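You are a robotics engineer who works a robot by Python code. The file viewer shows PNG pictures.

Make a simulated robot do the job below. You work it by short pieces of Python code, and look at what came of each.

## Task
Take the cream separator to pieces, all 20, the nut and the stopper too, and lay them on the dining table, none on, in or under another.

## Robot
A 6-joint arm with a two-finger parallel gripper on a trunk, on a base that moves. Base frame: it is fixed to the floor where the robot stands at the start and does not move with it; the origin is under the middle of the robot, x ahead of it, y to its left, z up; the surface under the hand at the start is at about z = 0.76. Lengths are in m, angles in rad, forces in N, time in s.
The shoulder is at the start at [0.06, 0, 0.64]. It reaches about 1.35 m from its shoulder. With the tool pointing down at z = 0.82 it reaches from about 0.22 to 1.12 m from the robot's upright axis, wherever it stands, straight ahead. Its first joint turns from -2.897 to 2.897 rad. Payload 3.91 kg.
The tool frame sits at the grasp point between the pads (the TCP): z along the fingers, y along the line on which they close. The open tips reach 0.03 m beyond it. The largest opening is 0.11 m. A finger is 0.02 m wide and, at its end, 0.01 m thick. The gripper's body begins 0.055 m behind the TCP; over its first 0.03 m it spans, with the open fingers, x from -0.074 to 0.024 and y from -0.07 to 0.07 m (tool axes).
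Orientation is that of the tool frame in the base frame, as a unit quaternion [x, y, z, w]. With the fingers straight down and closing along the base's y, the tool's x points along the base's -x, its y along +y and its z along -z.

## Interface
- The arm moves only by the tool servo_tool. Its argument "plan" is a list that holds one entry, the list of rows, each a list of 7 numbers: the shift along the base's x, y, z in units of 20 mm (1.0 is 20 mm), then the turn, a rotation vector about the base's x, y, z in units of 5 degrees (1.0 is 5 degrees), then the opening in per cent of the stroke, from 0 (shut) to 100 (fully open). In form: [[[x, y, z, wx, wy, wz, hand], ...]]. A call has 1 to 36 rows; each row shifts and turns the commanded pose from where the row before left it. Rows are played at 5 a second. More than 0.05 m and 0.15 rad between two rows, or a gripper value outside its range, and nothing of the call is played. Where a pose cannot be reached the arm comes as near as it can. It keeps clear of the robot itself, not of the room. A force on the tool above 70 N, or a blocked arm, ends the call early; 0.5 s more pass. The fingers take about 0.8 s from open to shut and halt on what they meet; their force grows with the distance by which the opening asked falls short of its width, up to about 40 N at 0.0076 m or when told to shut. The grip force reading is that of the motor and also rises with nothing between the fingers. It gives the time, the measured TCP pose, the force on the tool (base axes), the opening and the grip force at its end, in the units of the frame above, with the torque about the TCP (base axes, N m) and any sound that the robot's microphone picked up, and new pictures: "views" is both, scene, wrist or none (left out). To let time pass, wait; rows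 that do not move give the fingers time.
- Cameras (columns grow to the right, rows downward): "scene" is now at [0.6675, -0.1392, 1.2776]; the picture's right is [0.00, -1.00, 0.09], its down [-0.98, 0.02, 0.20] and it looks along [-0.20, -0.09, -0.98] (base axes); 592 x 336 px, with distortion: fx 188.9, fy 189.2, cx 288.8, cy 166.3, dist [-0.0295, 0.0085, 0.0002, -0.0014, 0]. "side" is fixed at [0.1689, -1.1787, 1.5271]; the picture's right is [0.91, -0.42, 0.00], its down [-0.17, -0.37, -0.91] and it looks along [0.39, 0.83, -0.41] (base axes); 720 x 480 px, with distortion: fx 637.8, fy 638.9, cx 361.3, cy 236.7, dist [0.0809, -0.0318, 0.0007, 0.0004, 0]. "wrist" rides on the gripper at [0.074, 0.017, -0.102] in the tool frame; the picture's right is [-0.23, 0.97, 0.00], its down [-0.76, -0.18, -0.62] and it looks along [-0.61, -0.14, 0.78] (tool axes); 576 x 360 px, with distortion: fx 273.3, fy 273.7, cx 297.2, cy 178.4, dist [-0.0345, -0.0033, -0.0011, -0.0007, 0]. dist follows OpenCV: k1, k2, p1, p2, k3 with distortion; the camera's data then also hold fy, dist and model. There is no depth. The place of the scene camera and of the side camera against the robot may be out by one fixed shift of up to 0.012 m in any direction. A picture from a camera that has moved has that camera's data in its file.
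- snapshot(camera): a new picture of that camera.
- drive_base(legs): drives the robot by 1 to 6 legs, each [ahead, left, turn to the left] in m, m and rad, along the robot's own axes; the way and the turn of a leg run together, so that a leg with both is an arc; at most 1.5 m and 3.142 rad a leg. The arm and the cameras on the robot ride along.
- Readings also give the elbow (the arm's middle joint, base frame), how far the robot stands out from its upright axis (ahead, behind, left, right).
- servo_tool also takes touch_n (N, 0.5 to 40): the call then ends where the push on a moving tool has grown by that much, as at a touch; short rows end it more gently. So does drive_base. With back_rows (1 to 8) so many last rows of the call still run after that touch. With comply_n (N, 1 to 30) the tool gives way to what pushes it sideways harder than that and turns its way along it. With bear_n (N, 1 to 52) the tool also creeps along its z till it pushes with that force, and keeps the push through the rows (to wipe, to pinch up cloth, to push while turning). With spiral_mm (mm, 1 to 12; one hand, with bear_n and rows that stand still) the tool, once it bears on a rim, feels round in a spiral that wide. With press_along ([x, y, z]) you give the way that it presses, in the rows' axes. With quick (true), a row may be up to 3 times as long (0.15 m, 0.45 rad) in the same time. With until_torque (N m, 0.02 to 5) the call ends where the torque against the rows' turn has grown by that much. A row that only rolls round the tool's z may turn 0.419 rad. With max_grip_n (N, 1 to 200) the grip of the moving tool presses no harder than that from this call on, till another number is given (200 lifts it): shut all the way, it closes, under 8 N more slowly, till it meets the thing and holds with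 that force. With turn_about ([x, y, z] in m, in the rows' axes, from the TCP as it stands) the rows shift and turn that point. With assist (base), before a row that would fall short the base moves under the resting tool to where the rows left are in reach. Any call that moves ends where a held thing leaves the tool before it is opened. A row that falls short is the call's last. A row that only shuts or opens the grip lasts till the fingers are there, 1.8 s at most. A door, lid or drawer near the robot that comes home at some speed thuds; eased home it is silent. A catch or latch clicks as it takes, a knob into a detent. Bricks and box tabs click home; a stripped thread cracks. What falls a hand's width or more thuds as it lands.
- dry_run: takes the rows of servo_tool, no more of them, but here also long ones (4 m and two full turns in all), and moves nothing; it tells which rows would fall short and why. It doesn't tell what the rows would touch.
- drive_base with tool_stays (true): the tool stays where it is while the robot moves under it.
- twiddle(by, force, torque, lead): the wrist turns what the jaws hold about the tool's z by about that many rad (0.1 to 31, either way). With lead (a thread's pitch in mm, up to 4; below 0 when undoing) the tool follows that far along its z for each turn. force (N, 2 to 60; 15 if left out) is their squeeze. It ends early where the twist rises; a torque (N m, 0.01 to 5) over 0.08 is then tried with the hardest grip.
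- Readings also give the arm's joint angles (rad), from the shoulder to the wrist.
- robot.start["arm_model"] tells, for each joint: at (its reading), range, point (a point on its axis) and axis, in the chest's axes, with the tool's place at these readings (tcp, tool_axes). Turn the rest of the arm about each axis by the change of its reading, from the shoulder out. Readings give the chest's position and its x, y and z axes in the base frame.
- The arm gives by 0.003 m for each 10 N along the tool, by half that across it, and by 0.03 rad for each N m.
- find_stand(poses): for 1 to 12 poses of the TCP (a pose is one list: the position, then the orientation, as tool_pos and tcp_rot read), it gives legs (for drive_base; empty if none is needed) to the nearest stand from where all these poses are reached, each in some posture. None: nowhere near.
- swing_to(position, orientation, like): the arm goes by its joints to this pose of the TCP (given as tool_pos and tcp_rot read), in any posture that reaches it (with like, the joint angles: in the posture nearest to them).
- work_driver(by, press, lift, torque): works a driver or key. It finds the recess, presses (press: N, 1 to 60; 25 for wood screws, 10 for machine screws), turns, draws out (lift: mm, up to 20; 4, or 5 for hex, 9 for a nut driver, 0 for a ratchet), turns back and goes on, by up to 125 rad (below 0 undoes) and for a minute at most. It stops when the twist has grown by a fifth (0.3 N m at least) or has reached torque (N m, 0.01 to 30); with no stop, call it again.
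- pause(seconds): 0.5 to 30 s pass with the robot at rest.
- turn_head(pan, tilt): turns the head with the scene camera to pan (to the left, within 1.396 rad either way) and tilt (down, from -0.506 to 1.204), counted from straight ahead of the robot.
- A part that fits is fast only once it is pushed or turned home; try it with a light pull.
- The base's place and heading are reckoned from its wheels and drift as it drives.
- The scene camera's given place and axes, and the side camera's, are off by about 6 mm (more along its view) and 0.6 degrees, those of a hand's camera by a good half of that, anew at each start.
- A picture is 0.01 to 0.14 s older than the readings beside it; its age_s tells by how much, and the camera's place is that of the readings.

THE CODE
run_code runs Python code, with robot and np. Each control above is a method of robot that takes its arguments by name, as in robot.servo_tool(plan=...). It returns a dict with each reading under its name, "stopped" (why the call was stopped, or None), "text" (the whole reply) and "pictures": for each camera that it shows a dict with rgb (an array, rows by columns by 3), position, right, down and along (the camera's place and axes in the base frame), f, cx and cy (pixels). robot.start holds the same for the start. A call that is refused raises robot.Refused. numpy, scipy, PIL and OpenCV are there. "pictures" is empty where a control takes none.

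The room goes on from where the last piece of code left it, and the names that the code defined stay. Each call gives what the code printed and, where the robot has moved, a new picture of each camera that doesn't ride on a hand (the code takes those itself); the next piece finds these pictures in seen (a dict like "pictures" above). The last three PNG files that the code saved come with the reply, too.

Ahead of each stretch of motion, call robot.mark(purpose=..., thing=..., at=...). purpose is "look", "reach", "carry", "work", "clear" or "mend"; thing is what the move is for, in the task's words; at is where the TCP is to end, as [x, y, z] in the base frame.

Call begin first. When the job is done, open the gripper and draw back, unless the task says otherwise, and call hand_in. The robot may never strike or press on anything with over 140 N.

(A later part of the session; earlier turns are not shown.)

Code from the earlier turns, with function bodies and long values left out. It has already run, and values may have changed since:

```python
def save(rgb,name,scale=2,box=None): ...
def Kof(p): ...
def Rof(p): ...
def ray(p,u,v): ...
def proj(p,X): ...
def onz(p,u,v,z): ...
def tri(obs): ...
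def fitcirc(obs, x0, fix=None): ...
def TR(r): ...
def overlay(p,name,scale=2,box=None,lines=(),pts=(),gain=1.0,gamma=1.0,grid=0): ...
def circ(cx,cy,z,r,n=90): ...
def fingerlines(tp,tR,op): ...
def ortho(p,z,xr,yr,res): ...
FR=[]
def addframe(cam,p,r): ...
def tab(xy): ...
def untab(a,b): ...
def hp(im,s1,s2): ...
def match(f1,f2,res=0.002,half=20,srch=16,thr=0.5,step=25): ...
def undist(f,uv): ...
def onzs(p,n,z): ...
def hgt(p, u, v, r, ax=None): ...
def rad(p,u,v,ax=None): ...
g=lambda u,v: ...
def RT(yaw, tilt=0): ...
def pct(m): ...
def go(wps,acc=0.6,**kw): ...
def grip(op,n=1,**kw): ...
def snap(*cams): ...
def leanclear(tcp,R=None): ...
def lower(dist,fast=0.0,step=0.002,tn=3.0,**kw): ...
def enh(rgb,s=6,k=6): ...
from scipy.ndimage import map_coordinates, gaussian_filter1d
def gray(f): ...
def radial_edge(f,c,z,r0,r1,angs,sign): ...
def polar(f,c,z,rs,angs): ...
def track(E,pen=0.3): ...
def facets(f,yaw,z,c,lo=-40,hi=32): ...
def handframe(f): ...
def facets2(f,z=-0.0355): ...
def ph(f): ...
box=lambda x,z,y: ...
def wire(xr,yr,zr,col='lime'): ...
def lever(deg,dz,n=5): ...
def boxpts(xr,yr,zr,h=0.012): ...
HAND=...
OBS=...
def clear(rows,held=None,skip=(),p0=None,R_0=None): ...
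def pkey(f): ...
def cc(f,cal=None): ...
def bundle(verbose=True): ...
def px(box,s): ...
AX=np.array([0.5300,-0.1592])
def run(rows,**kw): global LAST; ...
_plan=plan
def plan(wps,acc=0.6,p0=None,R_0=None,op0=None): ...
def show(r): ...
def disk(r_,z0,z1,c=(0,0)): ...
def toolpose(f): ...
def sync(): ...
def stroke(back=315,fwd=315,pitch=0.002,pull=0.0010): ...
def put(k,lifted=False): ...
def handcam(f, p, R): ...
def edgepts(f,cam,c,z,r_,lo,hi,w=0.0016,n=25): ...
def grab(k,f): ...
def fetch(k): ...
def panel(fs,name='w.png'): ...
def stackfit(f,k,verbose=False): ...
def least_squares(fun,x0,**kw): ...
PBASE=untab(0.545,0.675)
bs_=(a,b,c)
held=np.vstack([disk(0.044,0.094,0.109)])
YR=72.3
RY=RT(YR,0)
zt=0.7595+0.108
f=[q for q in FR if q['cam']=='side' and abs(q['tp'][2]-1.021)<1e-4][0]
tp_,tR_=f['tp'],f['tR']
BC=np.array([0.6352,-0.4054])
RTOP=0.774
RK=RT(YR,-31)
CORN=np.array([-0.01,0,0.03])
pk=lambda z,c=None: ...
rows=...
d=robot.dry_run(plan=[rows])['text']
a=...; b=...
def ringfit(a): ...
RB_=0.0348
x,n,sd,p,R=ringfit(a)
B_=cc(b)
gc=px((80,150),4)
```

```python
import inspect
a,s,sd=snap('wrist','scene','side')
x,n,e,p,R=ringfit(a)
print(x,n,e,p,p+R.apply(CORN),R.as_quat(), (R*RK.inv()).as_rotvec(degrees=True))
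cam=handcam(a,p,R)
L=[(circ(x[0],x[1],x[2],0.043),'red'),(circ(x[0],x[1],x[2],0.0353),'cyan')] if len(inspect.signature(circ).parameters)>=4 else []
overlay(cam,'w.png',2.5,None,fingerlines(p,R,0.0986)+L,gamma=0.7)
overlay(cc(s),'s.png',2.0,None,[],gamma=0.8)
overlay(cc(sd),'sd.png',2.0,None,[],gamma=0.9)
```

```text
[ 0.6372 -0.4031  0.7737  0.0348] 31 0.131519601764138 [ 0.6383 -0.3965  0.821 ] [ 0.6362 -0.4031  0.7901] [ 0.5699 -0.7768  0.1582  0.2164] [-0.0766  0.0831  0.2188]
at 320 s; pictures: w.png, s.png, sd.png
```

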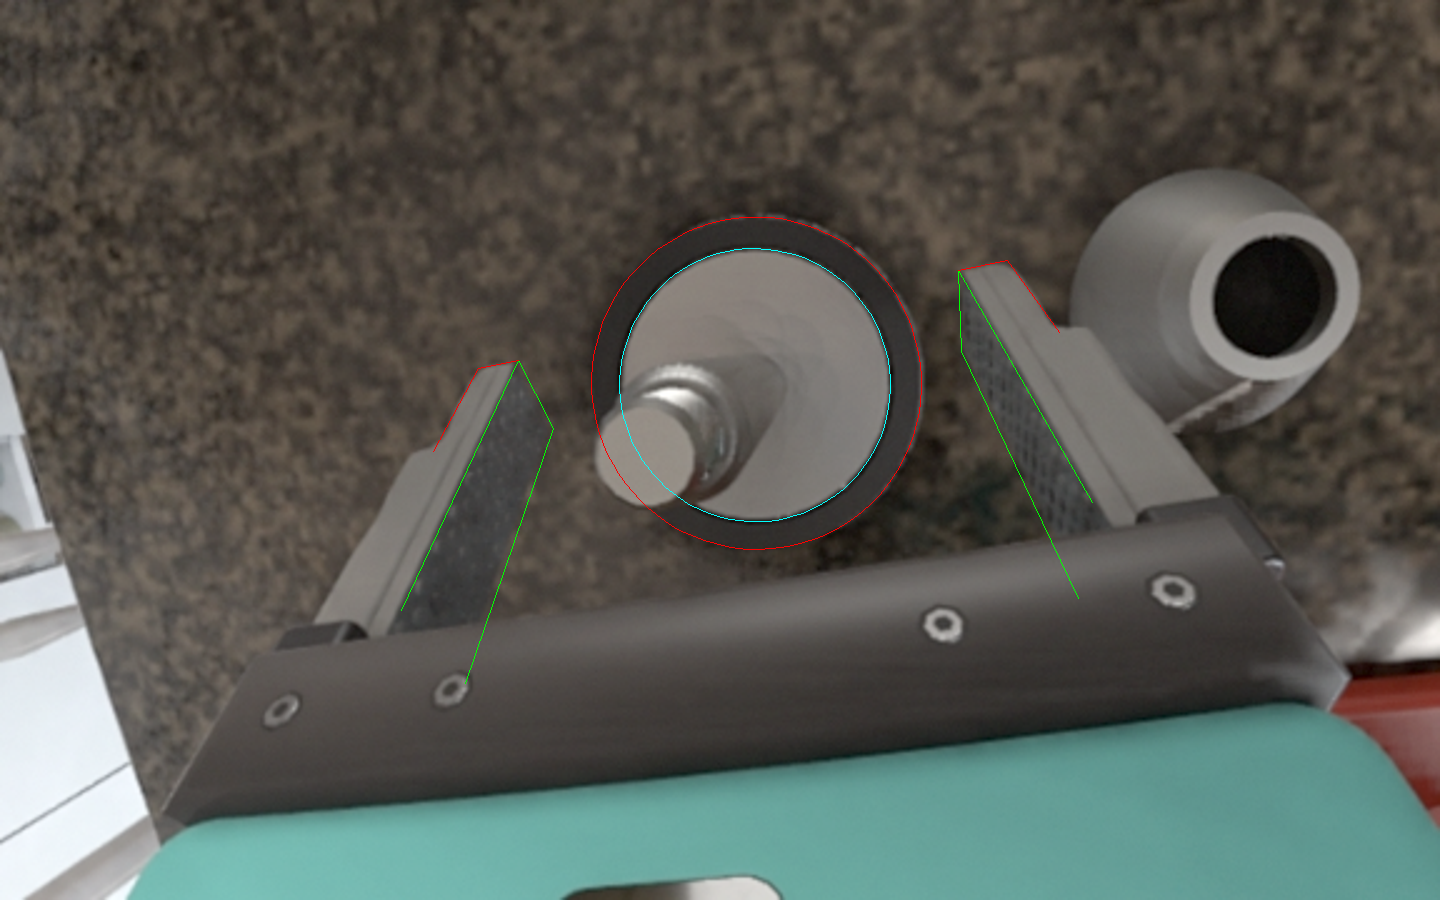

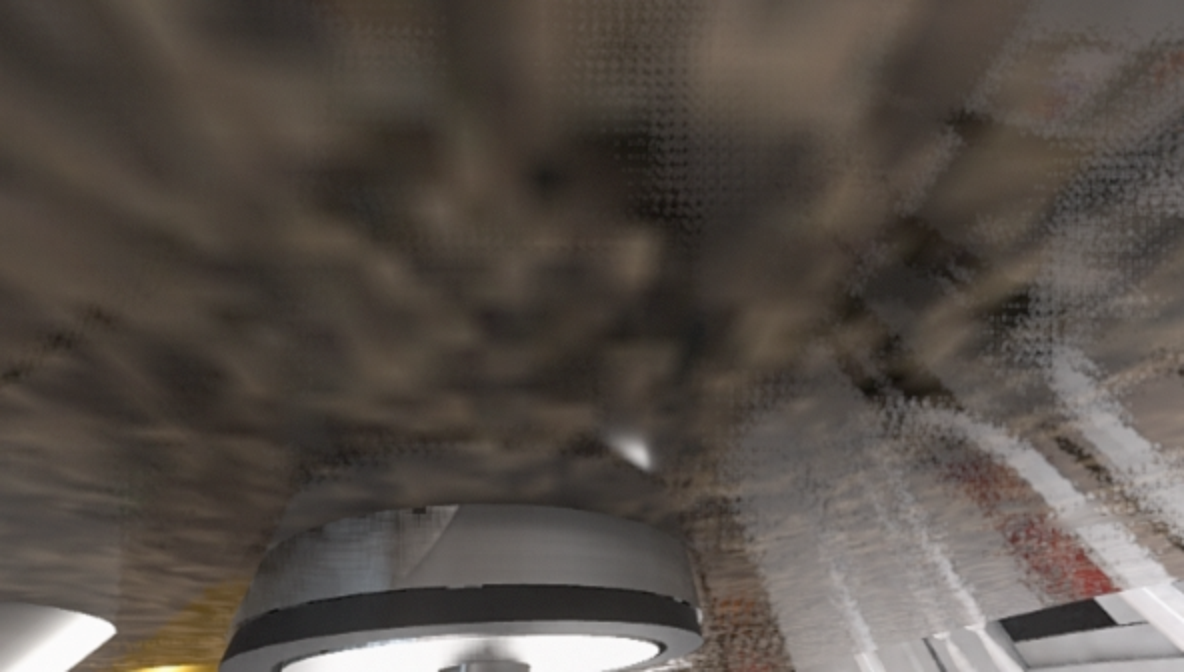

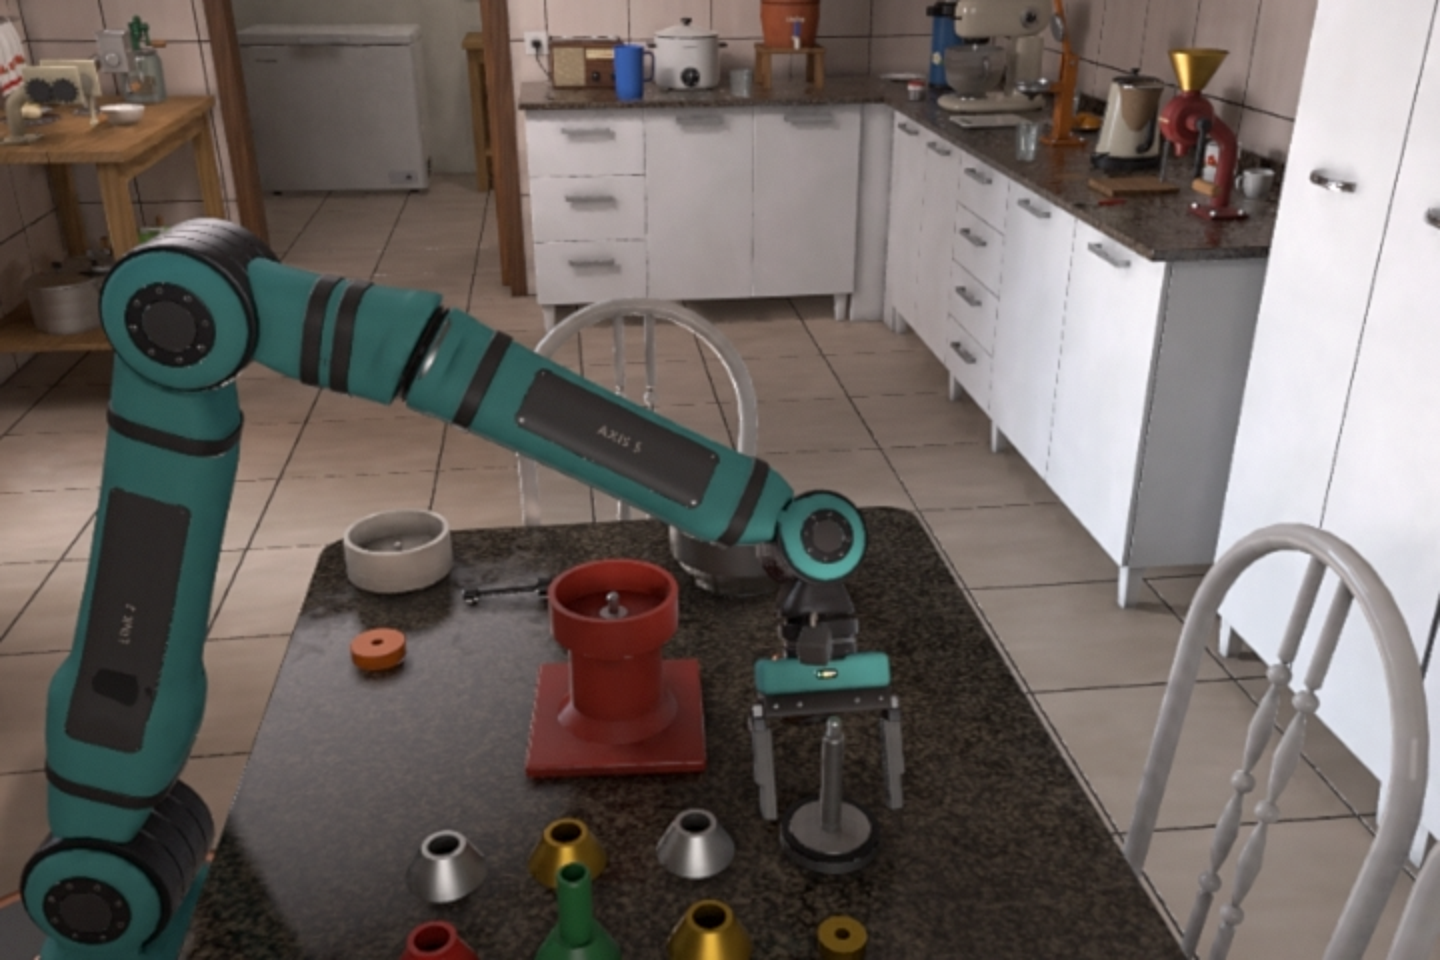

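```python
robot.mark(purpose='reach',thing='rubber ring',at=[0.6393,-0.3965,0.802])
d=np.array([0.0010,0.0,-0.0190])
w=np.array([0.18,0.27,0.27,0.18,0.10])
rows=[[*(d*k/0.02),0,0,0,90.0] for k in w]
r=run(rows,touch_n=4)
a,s,sd=snap('wrist','scene','side')
x,n,e,p,R=ringfit(a)
print(x,n,e,p,p+R.apply(CORN), (R*RK.inv()).as_rotvec(degrees=True), s['position'])
cam=handcam(a,p,R)
L=[(circ(x[0],x[1],x[2],0.043),'red'),(circ(x[0],x[1],x[2],0.0353),'cyan')]
overlay(cam,'w.png',2.5,None,fingerlines(p,R,0.0986)+L,gamma=0.7)
overlay(cc(s),'s.png',2.0,None,[],gamma=0.8)
overlay(cc(sd),'sd.png',6.0,(340,320,500,460),[],gamma=0.7)
```

```text
t=321.7 p [ 0.6401 -0.3982  0.8001] yaw 72.5 z [-0.154 -0.493] F [1.0, 0.3, 0.8] T [-0.04, 0.01, -0.01] op 0.0986 g 0.0 stop: 
[ 0.6365 -0.4034  0.7724  0.0348] 30 0.1533048236303258 [ 0.6396 -0.3977  0.8009] [ 0.6375 -0.4043  0.7701] [-0.0943  0.0441  0.2051] [ 0.6745 -0.3201  0.7731]
at 322 s; pictures: scene, side, w.png, s.png, sd.png
```

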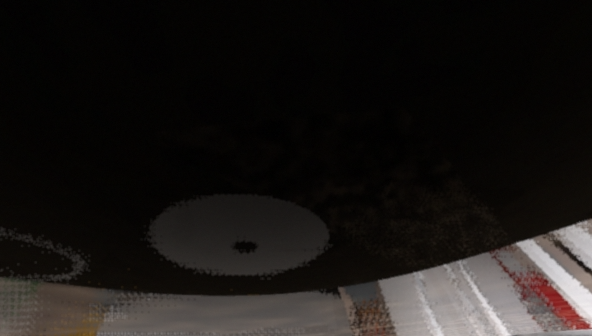

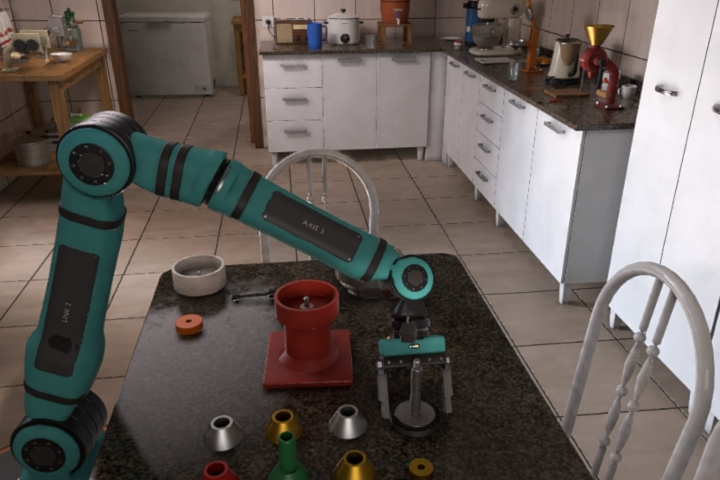

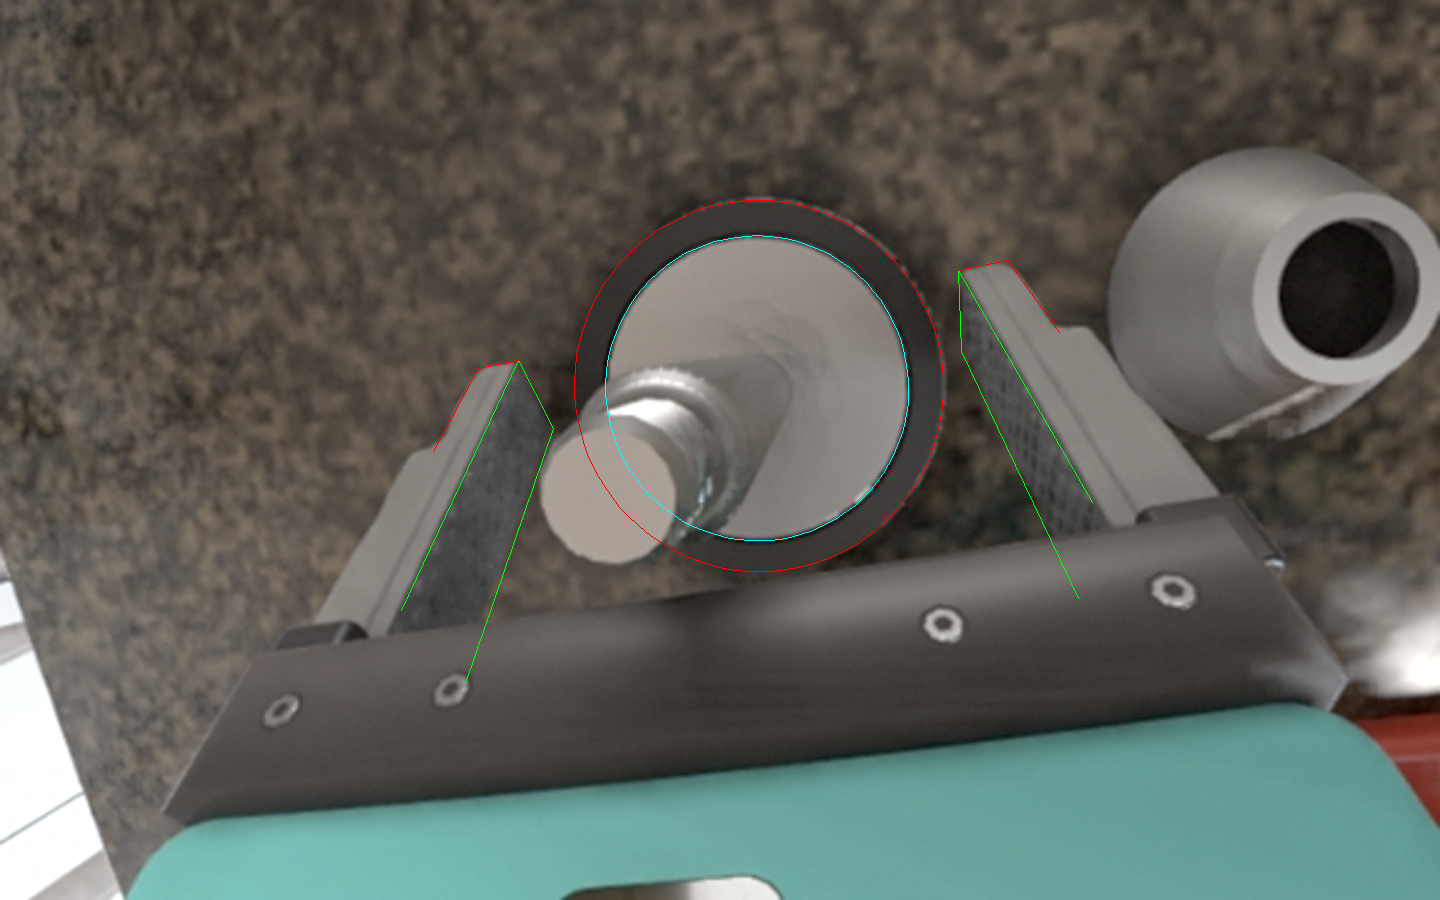

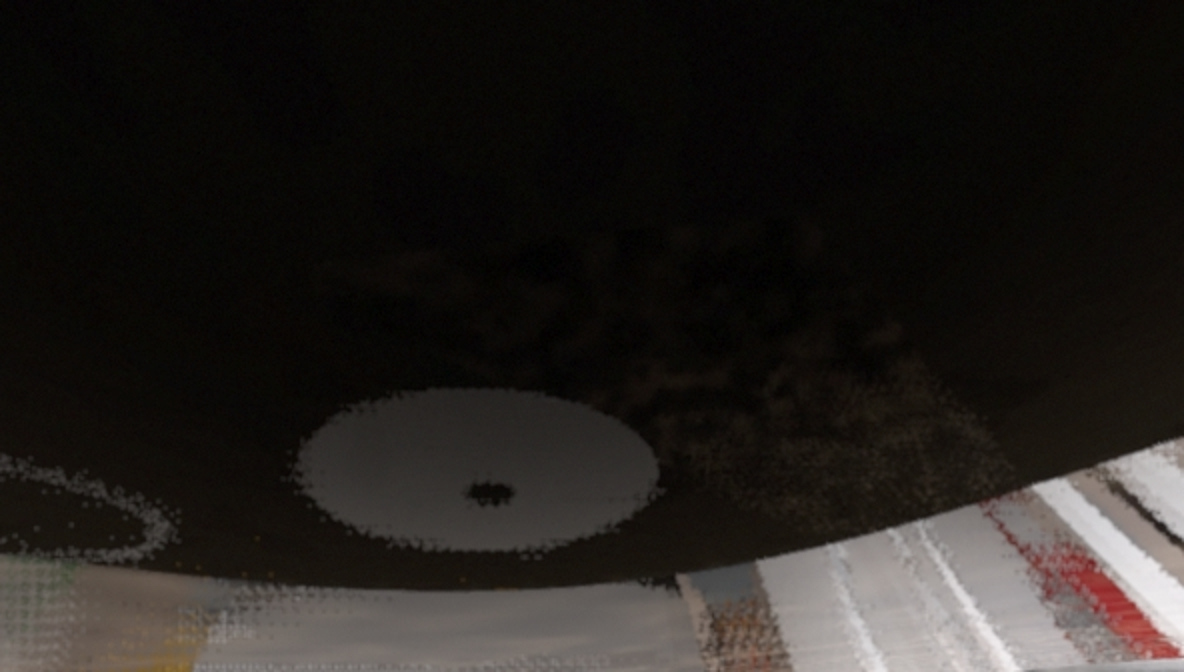

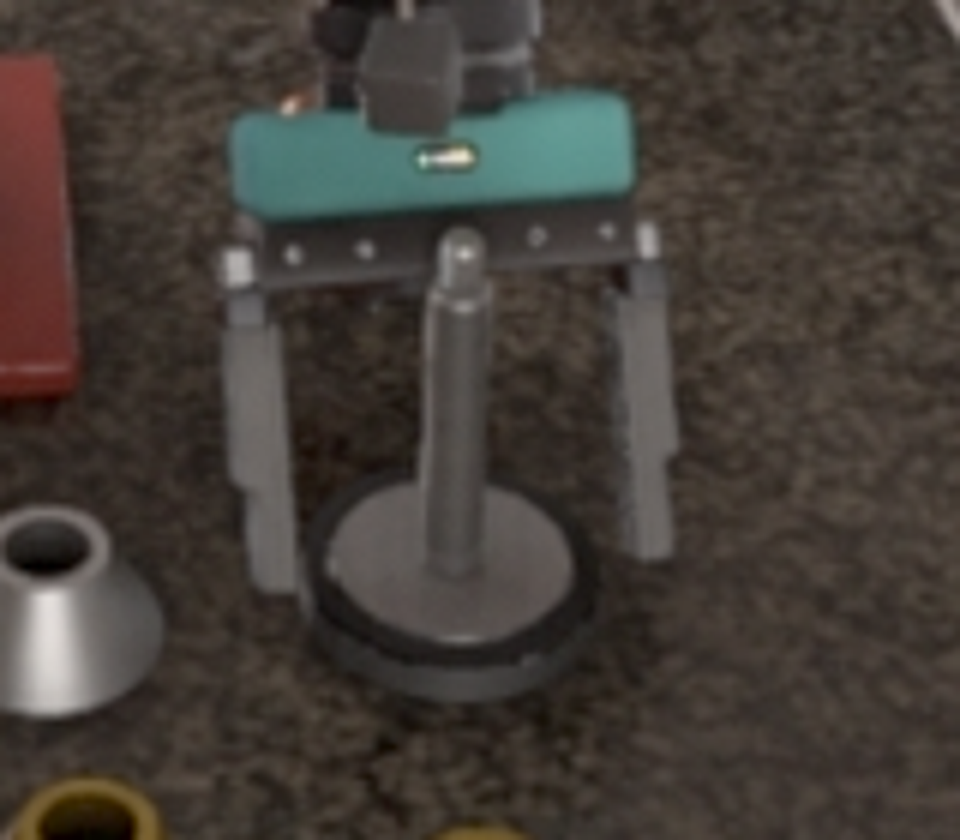

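```python
r=grip(0,max_grip_n=10)
print(r['text'][:900])
a,sd=snap('wrist','side')
x,n,e,p,R=ringfit(a)
print(x,n,e,p,p+R.apply(CORN))
cam=handcam(a,p,R)
L=[(circ(x[0],x[1],x[2],0.043),'red'),(circ(x[0],x[1],x[2],0.0353),'cyan')]
overlay(cam,'w.png',4.5,(190,50,450,250),[],gamma=0.6)
overlay(cc(sd),'sd.png',8.0,(360,350,480,450),[],gamma=0.6)
```

```text
t=323.0 p [ 0.64   -0.3978  0.8004] yaw 72.5 z [-0.157 -0.49 ] F [-1.6, 1.1, 0.6] T [0.01, 0.03, -0.06] op 0.0844 g 10.4 stop: 
   | mean force: [-0.02, -0.24, 0.32]
time_s: 323.0
tool_pos: [0.64, -0.3978, 0.8004]
tcp_rot: [-0.57, 0.777, -0.157, -0.216]
ft_force: [-1.6, 1.1, 0.6]
mean force: [-0.02, -0.24, 0.32]
ft_torque: [0.01, 0.03, -0.06]
opening: 0.0844
grip_force: 10.4
joint angles: [0.454, 0.222, 0.0, 1.859, -0.623, 1.061, -1.407]
elbow: [0.2169, -0.0773, 1.209]
joints allow a turn about the tool's z of: [4.363, -1.571]
robot x, y, heading: [-0.0016, -0.0007, 0.002]
stands out: [0.732, 0.305, 0.305, 0.436]
chest position: [0.0629, -0.0, 0.6382]
chest axes: [[1.0, 0.0, -0.0036], [0.0, 1.0, 0.0014], [0.0036, -0.0014, 1.0]]
head pan, tilt: [-0.093, 0.202]
[ 0.6361 -0.4047  0.7737  0.0348] 29 0.16917369272653524 [ 0.6389 -0.3986  0.8024] [ 0.6368 -0.4052  0.7715]
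at 323 s; pictures: scene, side, w.png, sd.png
```

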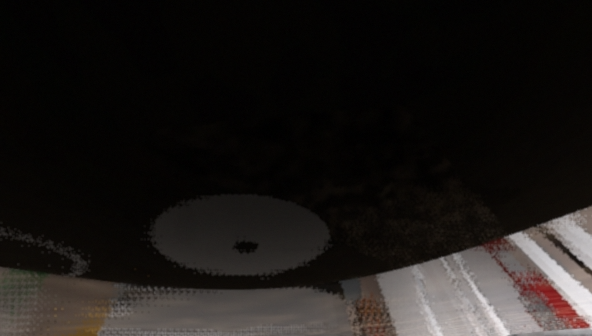

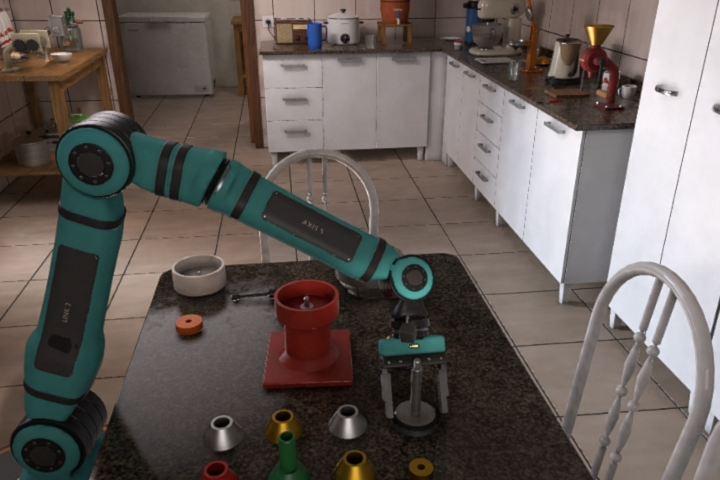

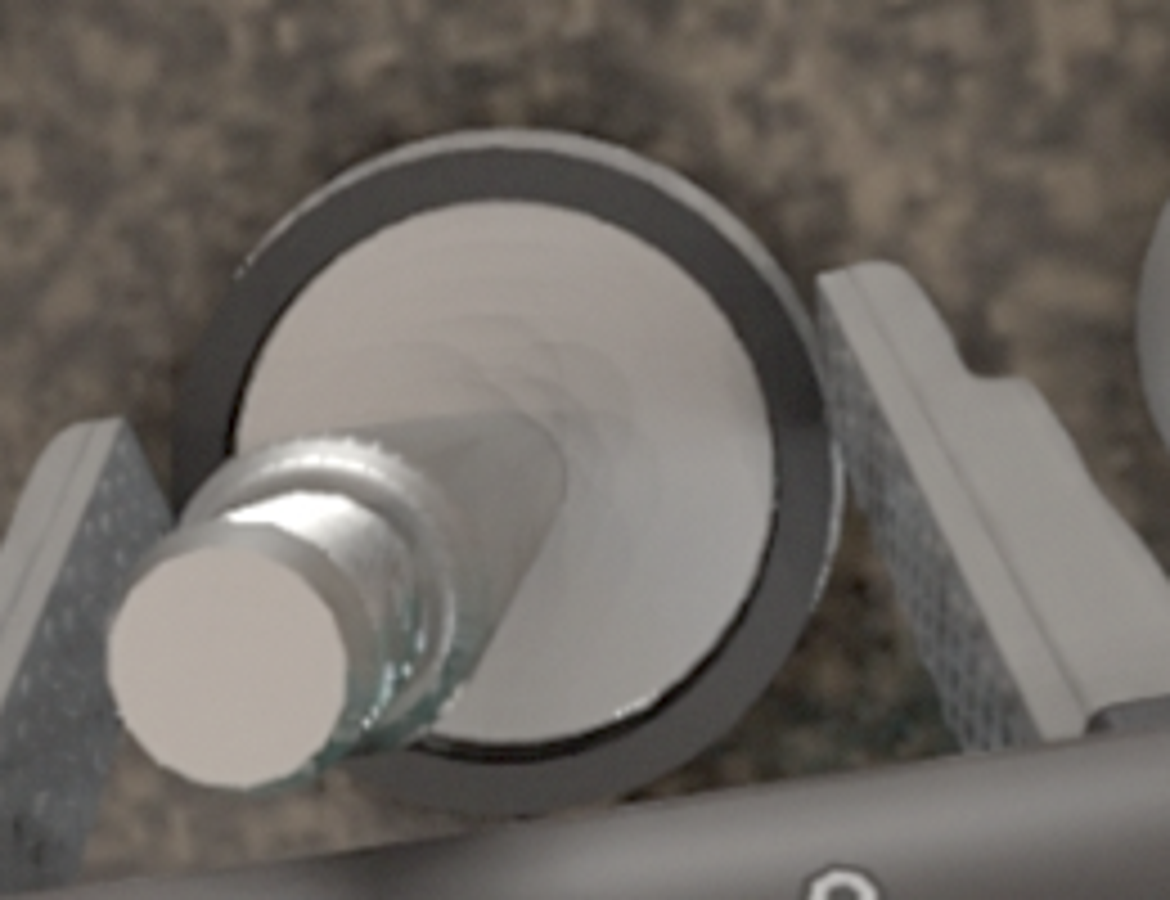

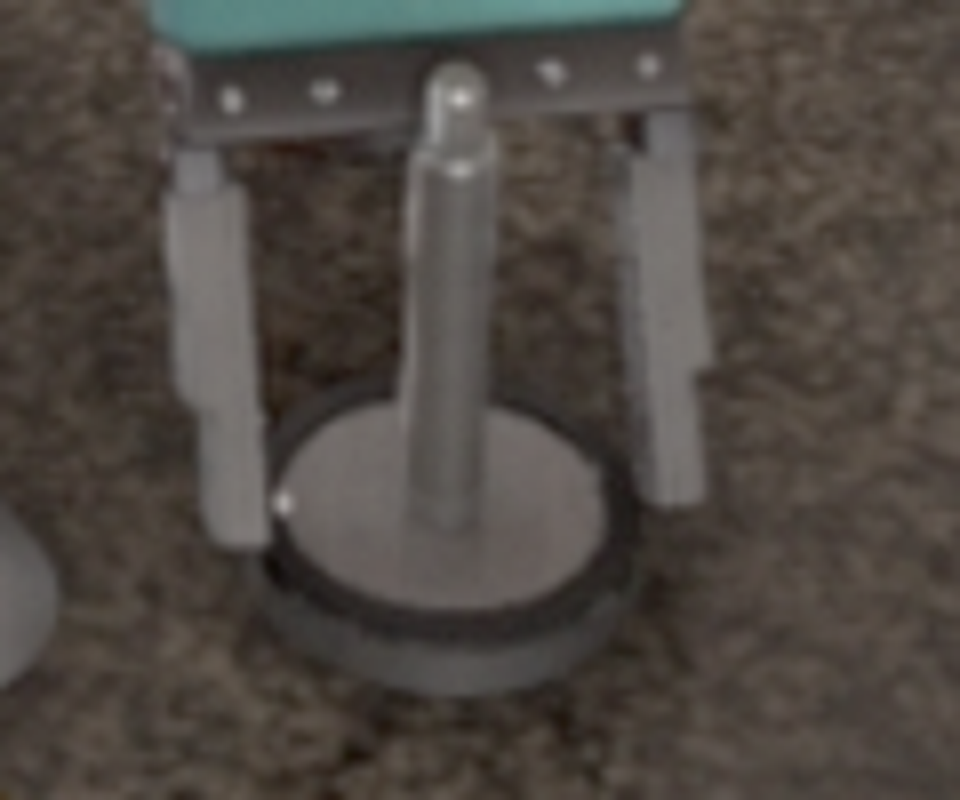

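```python
robot.mark(purpose='carry',thing='rubber ring',at=[*untab(0.545,0.555),0.792])
rows=[[0,0,z/0.02,0,0,0,0.0] for z in (0.0015,0.003,0.004,0.004,0.0025)]
r=run(rows,touch_n=4)
a,sd,s=snap('wrist','side','scene')
p,R=toolpose(a);cam=handcam(a,p,R)
overlay(cam,'w.png',4.5,(190,50,450,250),[],gamma=0.6)
overlay(cc(sd),'sd.png',8.0,(360,340,480,450),[],gamma=0.6)
overlay(cc(s),'s.png',2.0,None,[],gamma=0.8)
```

```text
t=324.4 p [ 0.6382 -0.3986  0.8163] yaw 72.5 z [-0.158 -0.491] F [-0.5, -0.7, -0.1] T [0.01, -0.02, -0.01] op 0.0844 g 10.2 stop:
at 324 s; pictures: scene, side, w.png, sd.png, s.png
```

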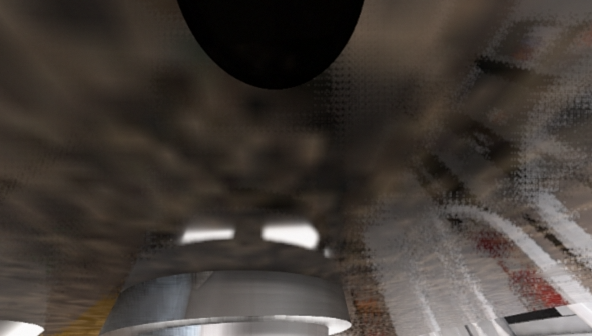

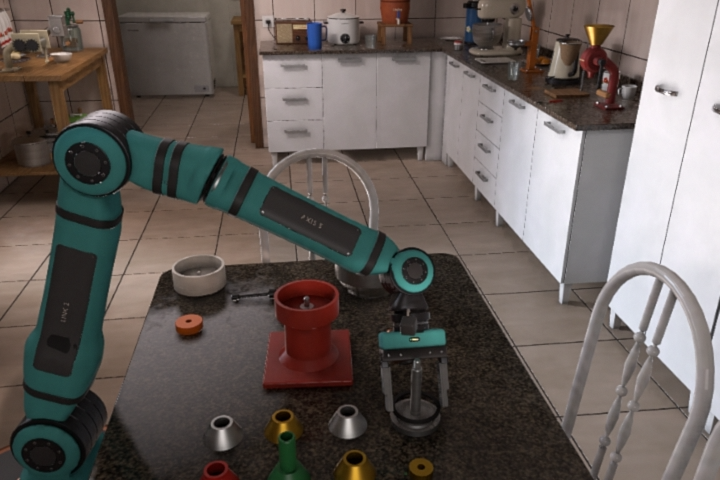

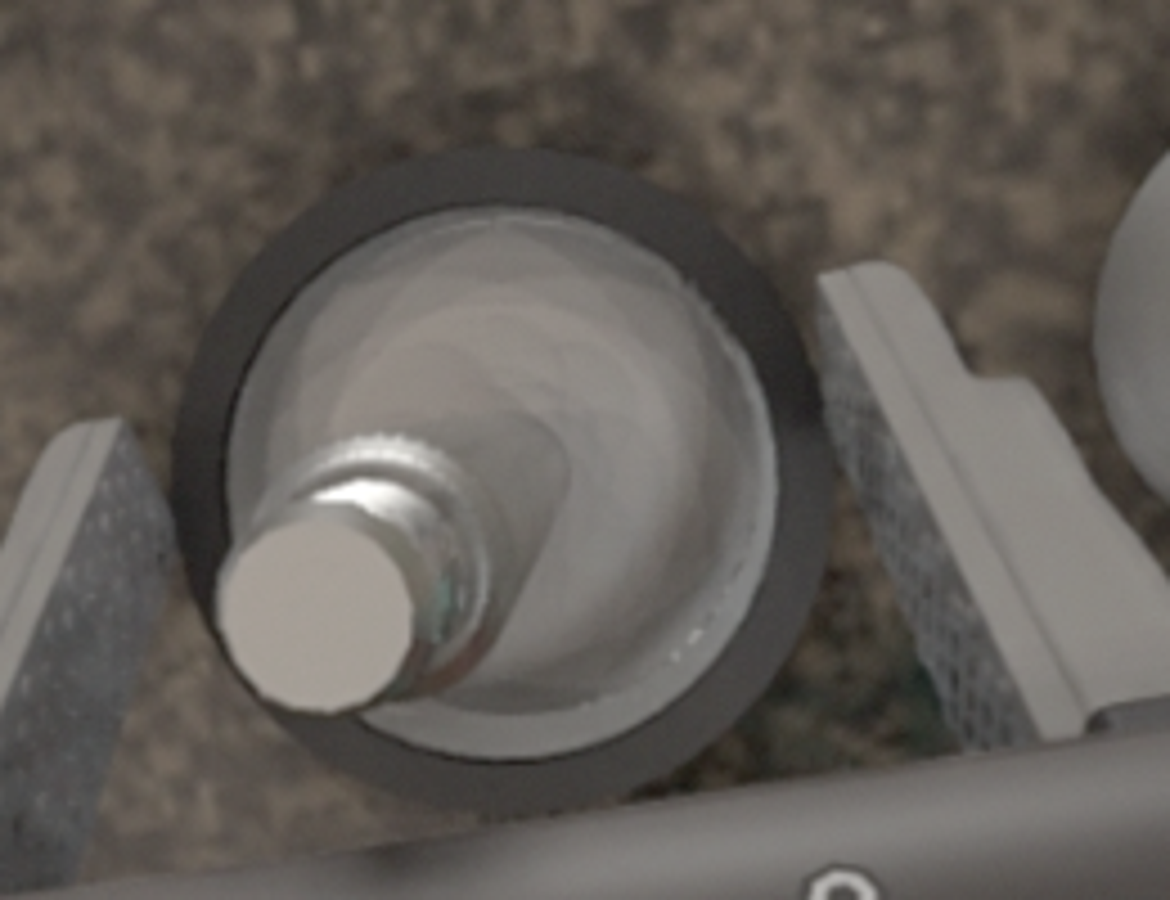

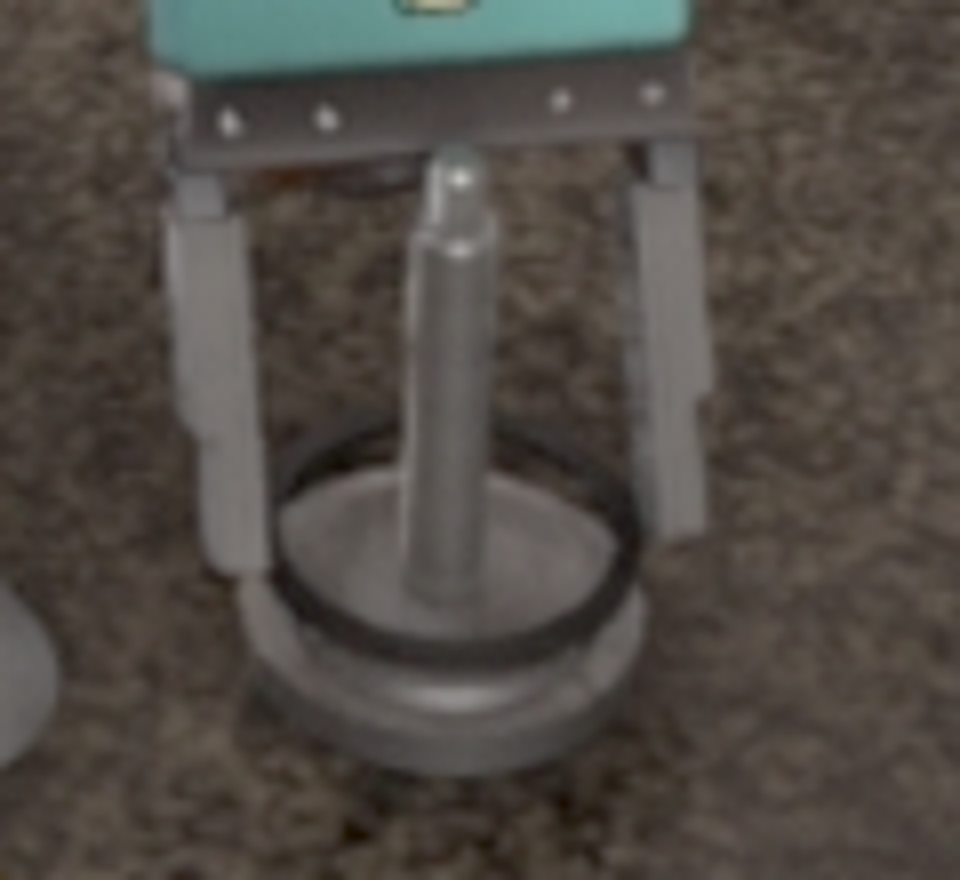

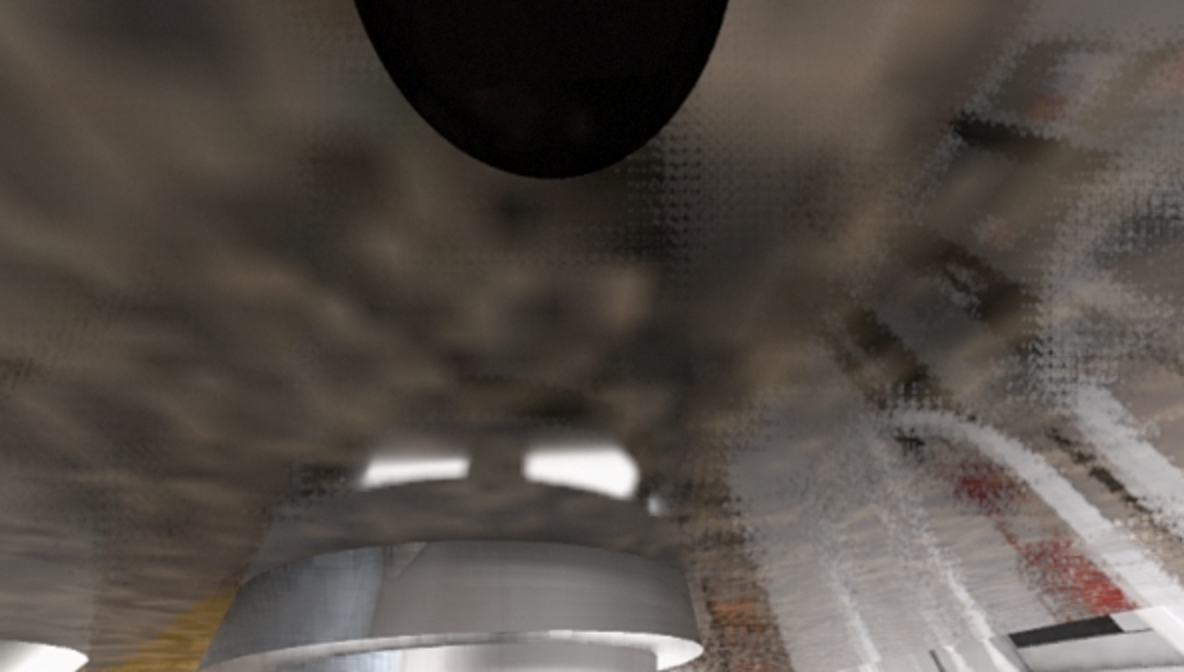

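```python
print({k:(np.round(tab(np.array(v[:2])),3).tolist(),round(v[2],3),round(v[3],3)) for k,v in OBS.items()})
for k,v in HAND.items():
    X=RK.apply(v-CORN); print(k, np.round(v.min(0),3),np.round(v.max(0),3), 'lowest',X[:,2].min().round(4))
for ab in ((0.545,0.555),(0.57,0.555),(0.6,0.57),(0.665,0.64)):
    t=pk(0.761,untab(*ab)); print(ab,np.round(t,3),leanclear(t,RK))
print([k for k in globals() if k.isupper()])
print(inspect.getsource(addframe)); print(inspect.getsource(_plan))
```

```text
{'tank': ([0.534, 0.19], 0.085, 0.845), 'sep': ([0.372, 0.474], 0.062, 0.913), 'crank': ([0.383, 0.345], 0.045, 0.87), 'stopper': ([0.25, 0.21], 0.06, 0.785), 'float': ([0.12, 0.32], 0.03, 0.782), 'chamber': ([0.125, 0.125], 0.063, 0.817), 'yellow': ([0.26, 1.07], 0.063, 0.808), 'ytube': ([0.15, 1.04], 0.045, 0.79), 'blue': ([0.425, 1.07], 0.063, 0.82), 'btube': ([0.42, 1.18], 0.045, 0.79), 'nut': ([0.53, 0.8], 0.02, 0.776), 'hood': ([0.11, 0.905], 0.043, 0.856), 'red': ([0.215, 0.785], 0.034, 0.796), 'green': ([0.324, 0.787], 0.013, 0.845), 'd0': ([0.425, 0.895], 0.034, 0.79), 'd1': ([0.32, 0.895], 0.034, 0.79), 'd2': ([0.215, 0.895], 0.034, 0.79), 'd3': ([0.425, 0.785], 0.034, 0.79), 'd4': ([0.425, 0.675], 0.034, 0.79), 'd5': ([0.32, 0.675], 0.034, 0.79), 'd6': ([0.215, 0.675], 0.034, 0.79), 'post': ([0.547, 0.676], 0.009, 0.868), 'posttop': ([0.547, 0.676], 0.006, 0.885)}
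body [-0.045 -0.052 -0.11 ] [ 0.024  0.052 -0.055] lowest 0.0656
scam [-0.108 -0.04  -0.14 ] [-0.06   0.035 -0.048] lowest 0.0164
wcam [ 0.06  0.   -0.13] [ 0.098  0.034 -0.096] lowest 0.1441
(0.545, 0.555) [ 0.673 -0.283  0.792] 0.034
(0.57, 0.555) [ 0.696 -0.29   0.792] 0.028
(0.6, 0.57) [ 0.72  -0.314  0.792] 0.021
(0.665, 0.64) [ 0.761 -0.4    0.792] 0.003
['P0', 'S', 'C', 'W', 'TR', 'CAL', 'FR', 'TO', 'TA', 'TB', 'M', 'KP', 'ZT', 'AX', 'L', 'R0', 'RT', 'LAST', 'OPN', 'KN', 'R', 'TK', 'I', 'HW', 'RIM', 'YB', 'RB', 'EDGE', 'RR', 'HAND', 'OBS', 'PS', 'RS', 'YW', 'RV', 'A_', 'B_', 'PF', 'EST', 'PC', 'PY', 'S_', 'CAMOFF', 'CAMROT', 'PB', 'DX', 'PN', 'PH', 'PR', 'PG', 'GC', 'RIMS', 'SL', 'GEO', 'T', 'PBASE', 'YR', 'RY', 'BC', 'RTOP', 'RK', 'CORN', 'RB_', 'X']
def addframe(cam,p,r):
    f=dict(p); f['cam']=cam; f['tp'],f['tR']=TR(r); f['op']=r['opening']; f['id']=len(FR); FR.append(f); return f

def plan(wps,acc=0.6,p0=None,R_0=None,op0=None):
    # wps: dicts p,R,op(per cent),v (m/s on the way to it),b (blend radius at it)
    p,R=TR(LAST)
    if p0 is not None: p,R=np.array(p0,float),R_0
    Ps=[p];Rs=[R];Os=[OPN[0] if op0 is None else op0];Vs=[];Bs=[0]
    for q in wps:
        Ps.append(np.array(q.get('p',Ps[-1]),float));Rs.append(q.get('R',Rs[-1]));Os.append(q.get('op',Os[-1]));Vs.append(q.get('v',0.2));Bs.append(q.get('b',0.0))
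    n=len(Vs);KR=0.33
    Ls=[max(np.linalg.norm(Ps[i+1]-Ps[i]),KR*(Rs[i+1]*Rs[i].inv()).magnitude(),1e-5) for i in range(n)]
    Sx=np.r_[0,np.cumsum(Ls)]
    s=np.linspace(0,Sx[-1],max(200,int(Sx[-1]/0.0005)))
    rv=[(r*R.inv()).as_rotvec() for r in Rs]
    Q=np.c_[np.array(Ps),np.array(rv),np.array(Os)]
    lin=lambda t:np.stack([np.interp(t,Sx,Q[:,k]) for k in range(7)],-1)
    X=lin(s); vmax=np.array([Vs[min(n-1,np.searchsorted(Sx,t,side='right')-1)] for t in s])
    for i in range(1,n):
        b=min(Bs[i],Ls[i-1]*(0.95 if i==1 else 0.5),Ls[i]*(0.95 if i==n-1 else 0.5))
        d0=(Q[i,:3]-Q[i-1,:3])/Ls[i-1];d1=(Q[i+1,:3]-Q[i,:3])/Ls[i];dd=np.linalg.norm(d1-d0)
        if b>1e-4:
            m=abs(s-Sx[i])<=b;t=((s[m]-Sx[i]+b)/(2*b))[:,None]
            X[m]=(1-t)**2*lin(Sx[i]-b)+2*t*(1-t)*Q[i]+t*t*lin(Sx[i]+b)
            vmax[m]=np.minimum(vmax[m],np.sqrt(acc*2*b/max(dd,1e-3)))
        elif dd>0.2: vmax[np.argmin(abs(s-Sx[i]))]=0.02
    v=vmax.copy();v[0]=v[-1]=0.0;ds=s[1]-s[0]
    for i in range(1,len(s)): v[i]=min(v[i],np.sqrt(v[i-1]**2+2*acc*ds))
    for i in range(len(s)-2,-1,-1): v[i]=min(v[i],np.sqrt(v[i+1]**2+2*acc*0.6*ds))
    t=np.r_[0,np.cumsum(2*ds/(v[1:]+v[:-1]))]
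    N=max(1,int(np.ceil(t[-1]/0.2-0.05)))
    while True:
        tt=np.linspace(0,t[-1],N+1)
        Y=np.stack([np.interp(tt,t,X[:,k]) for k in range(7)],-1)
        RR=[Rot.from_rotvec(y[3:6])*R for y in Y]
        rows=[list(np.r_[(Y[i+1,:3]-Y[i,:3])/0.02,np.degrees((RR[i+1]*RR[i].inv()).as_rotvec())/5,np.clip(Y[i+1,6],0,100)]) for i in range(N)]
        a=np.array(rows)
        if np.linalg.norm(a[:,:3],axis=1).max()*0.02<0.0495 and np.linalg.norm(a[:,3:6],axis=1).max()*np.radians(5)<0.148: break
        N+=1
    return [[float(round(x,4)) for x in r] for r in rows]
at 324 s; pictures: none, as the robot has not moved
```

```python
print(len(FR),[(f['id'],f['cam'],np.round(tab(f['tp'][:2]),2).tolist(),round(float(f['tp'][2]),2)) for f in FR[-60:]])
sdc=cc(sd)
for ab,z in (((0.383,0.345),0.85),((0.535,0.19),0.76),((0.535,0.19),0.845),((0.545,0.555),0.76)):
    print(ab,proj(sdc,np.array([[*untab(*ab),z]])))
```

```text
171 [(111, 'scene', [0.37, 0.47], 1.13), (112, 'side', [0.37, 0.47], 1.13), (113, 'wrist', [0.32, 0.79], 0.87), (114, 'scene', [0.32, 0.79], 0.87), (115, 'wrist', [0.32, 0.79], 0.83), (116, 'scene', [0.32, 0.79], 0.83), (117, 'side', [0.32, 0.79], 0.83), (118, 'wrist', [0.32, 0.79], 0.89), (119, 'scene', [0.32, 0.79], 0.89), (120, 'side', [0.32, 0.79], 0.89), (121, 'wrist', [0.43, 0.9], 0.79), (122, 'wrist', [0.43, 0.9], 0.79), (123, 'wrist', [0.32, 0.78], 0.83), (124, 'scene', [0.32, 0.78], 0.83), (125, 'wrist', [0.32, 0.9], 0.79), (126, 'wrist', [0.32, 0.9], 0.79), (127, 'wrist', [0.32, 0.79], 0.82), (128, 'scene', [0.32, 0.79], 0.82), (129, 'wrist', [0.21, 0.89], 0.79), (130, 'wrist', [0.21, 0.89], 0.79), (131, 'wrist', [0.32, 0.79], 0.81), (132, 'scene', [0.32, 0.79], 0.81), (133, 'wrist', [0.42, 0.79], 0.79), (134, 'wrist', [0.42, 0.79], 0.79),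 (135, 'wrist', [0.32, 0.79], 0.81), (136, 'scene', [0.32, 0.79], 0.81), (137, 'wrist', [0.43, 0.67], 0.79), (138, 'wrist', [0.43, 0.67], 0.79), (139, 'wrist', [0.32, 0.79], 0.8), (140, 'scene', [0.32, 0.79], 0.8), (141, 'wrist', [0.32, 0.68], 0.79), (142, 'wrist', [0.32, 0.67], 0.79), (143, 'wrist', [0.32, 0.79], 0.79), (144, 'scene', [0.32, 0.79], 0.79), (145, 'wrist', [0.32, 0.79], 0.83), (146, 'scene', [0.32, 0.79], 0.83), (147, 'wrist', [0.21, 0.67], 0.79), (148, 'wrist', [0.37, 0.47], 1.03), (149, 'scene', [0.37, 0.47], 1.03), (150, 'side', [0.37, 0.47], 1.03), (151, 'wrist', [0.37, 0.47], 1.08), (152, 'scene', [0.37, 0.47], 1.08), (153, 'side', [0.37, 0.47], 1.08), (154, 'wrist', [0.55, 0.68], 0.87), (155, 'scene', [0.55, 0.68], 0.87), (156, 'side', [0.55, 0.68], 0.87), (157, 'wrist', [0.55, 0.67], 0.82), (158, 'scene', [0.55, 0.67], 0.82), (159, 'side', [0.55, 0.67], 0.82), (160, 'wrist', [0.55, 0.67], 0.82), (161, 'scene', [0.55, 0.67], 0.82), (162, 'side', [0.55, 0.67], 0.82), (163, 'wrist', [0.55, 0.67], 0.8), (164, 'scene', [0.55, 0.67], 0.8), (165, 'side', [0.55, 0.67], 0.8), (166, 'wrist', [0.55, 0.67], 0.8), (167, 'side', [0.55, 0.67], 0.8), (168, 'wrist', [0.55, 0.67], 0.82), (169, 'side', [0.55, 0.67], 0.82), (170, 'scene', [0.55, 0.67], 0.82)]
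(0.383, 0.345) [[309.4557 289.4014]]
(0.535, 0.19) [[369.4362 287.4157]]
(0.535, 0.19) [[369.5378 256.1312]]
(0.545, 0.555) [[400.9264 377.6324]]
at 324 s; pictures: none, as the robot has not moved
```

```python
ob=lambda n,col:(circ(OBS[n][0],OBS[n][1],OBS[n][3],OBS[n][2]),col)
L=[ob('crank','lime'),ob('sep','cyan'),(circ(*untab(0.56,0.555),0.76,0.043),'yellow')]
overlay(cc(FR[152]),'a.png',2.5,None,L,gamma=0.7)
overlay(cc(FR[155]),'b.png',2.5,None,L,gamma=0.7)
overlay(cc(FR[156]),'c.png',4,(160,220,500,460),L,gamma=0.7)
```

```text
at 324 s; pictures: a.png, b.png, c.png
```

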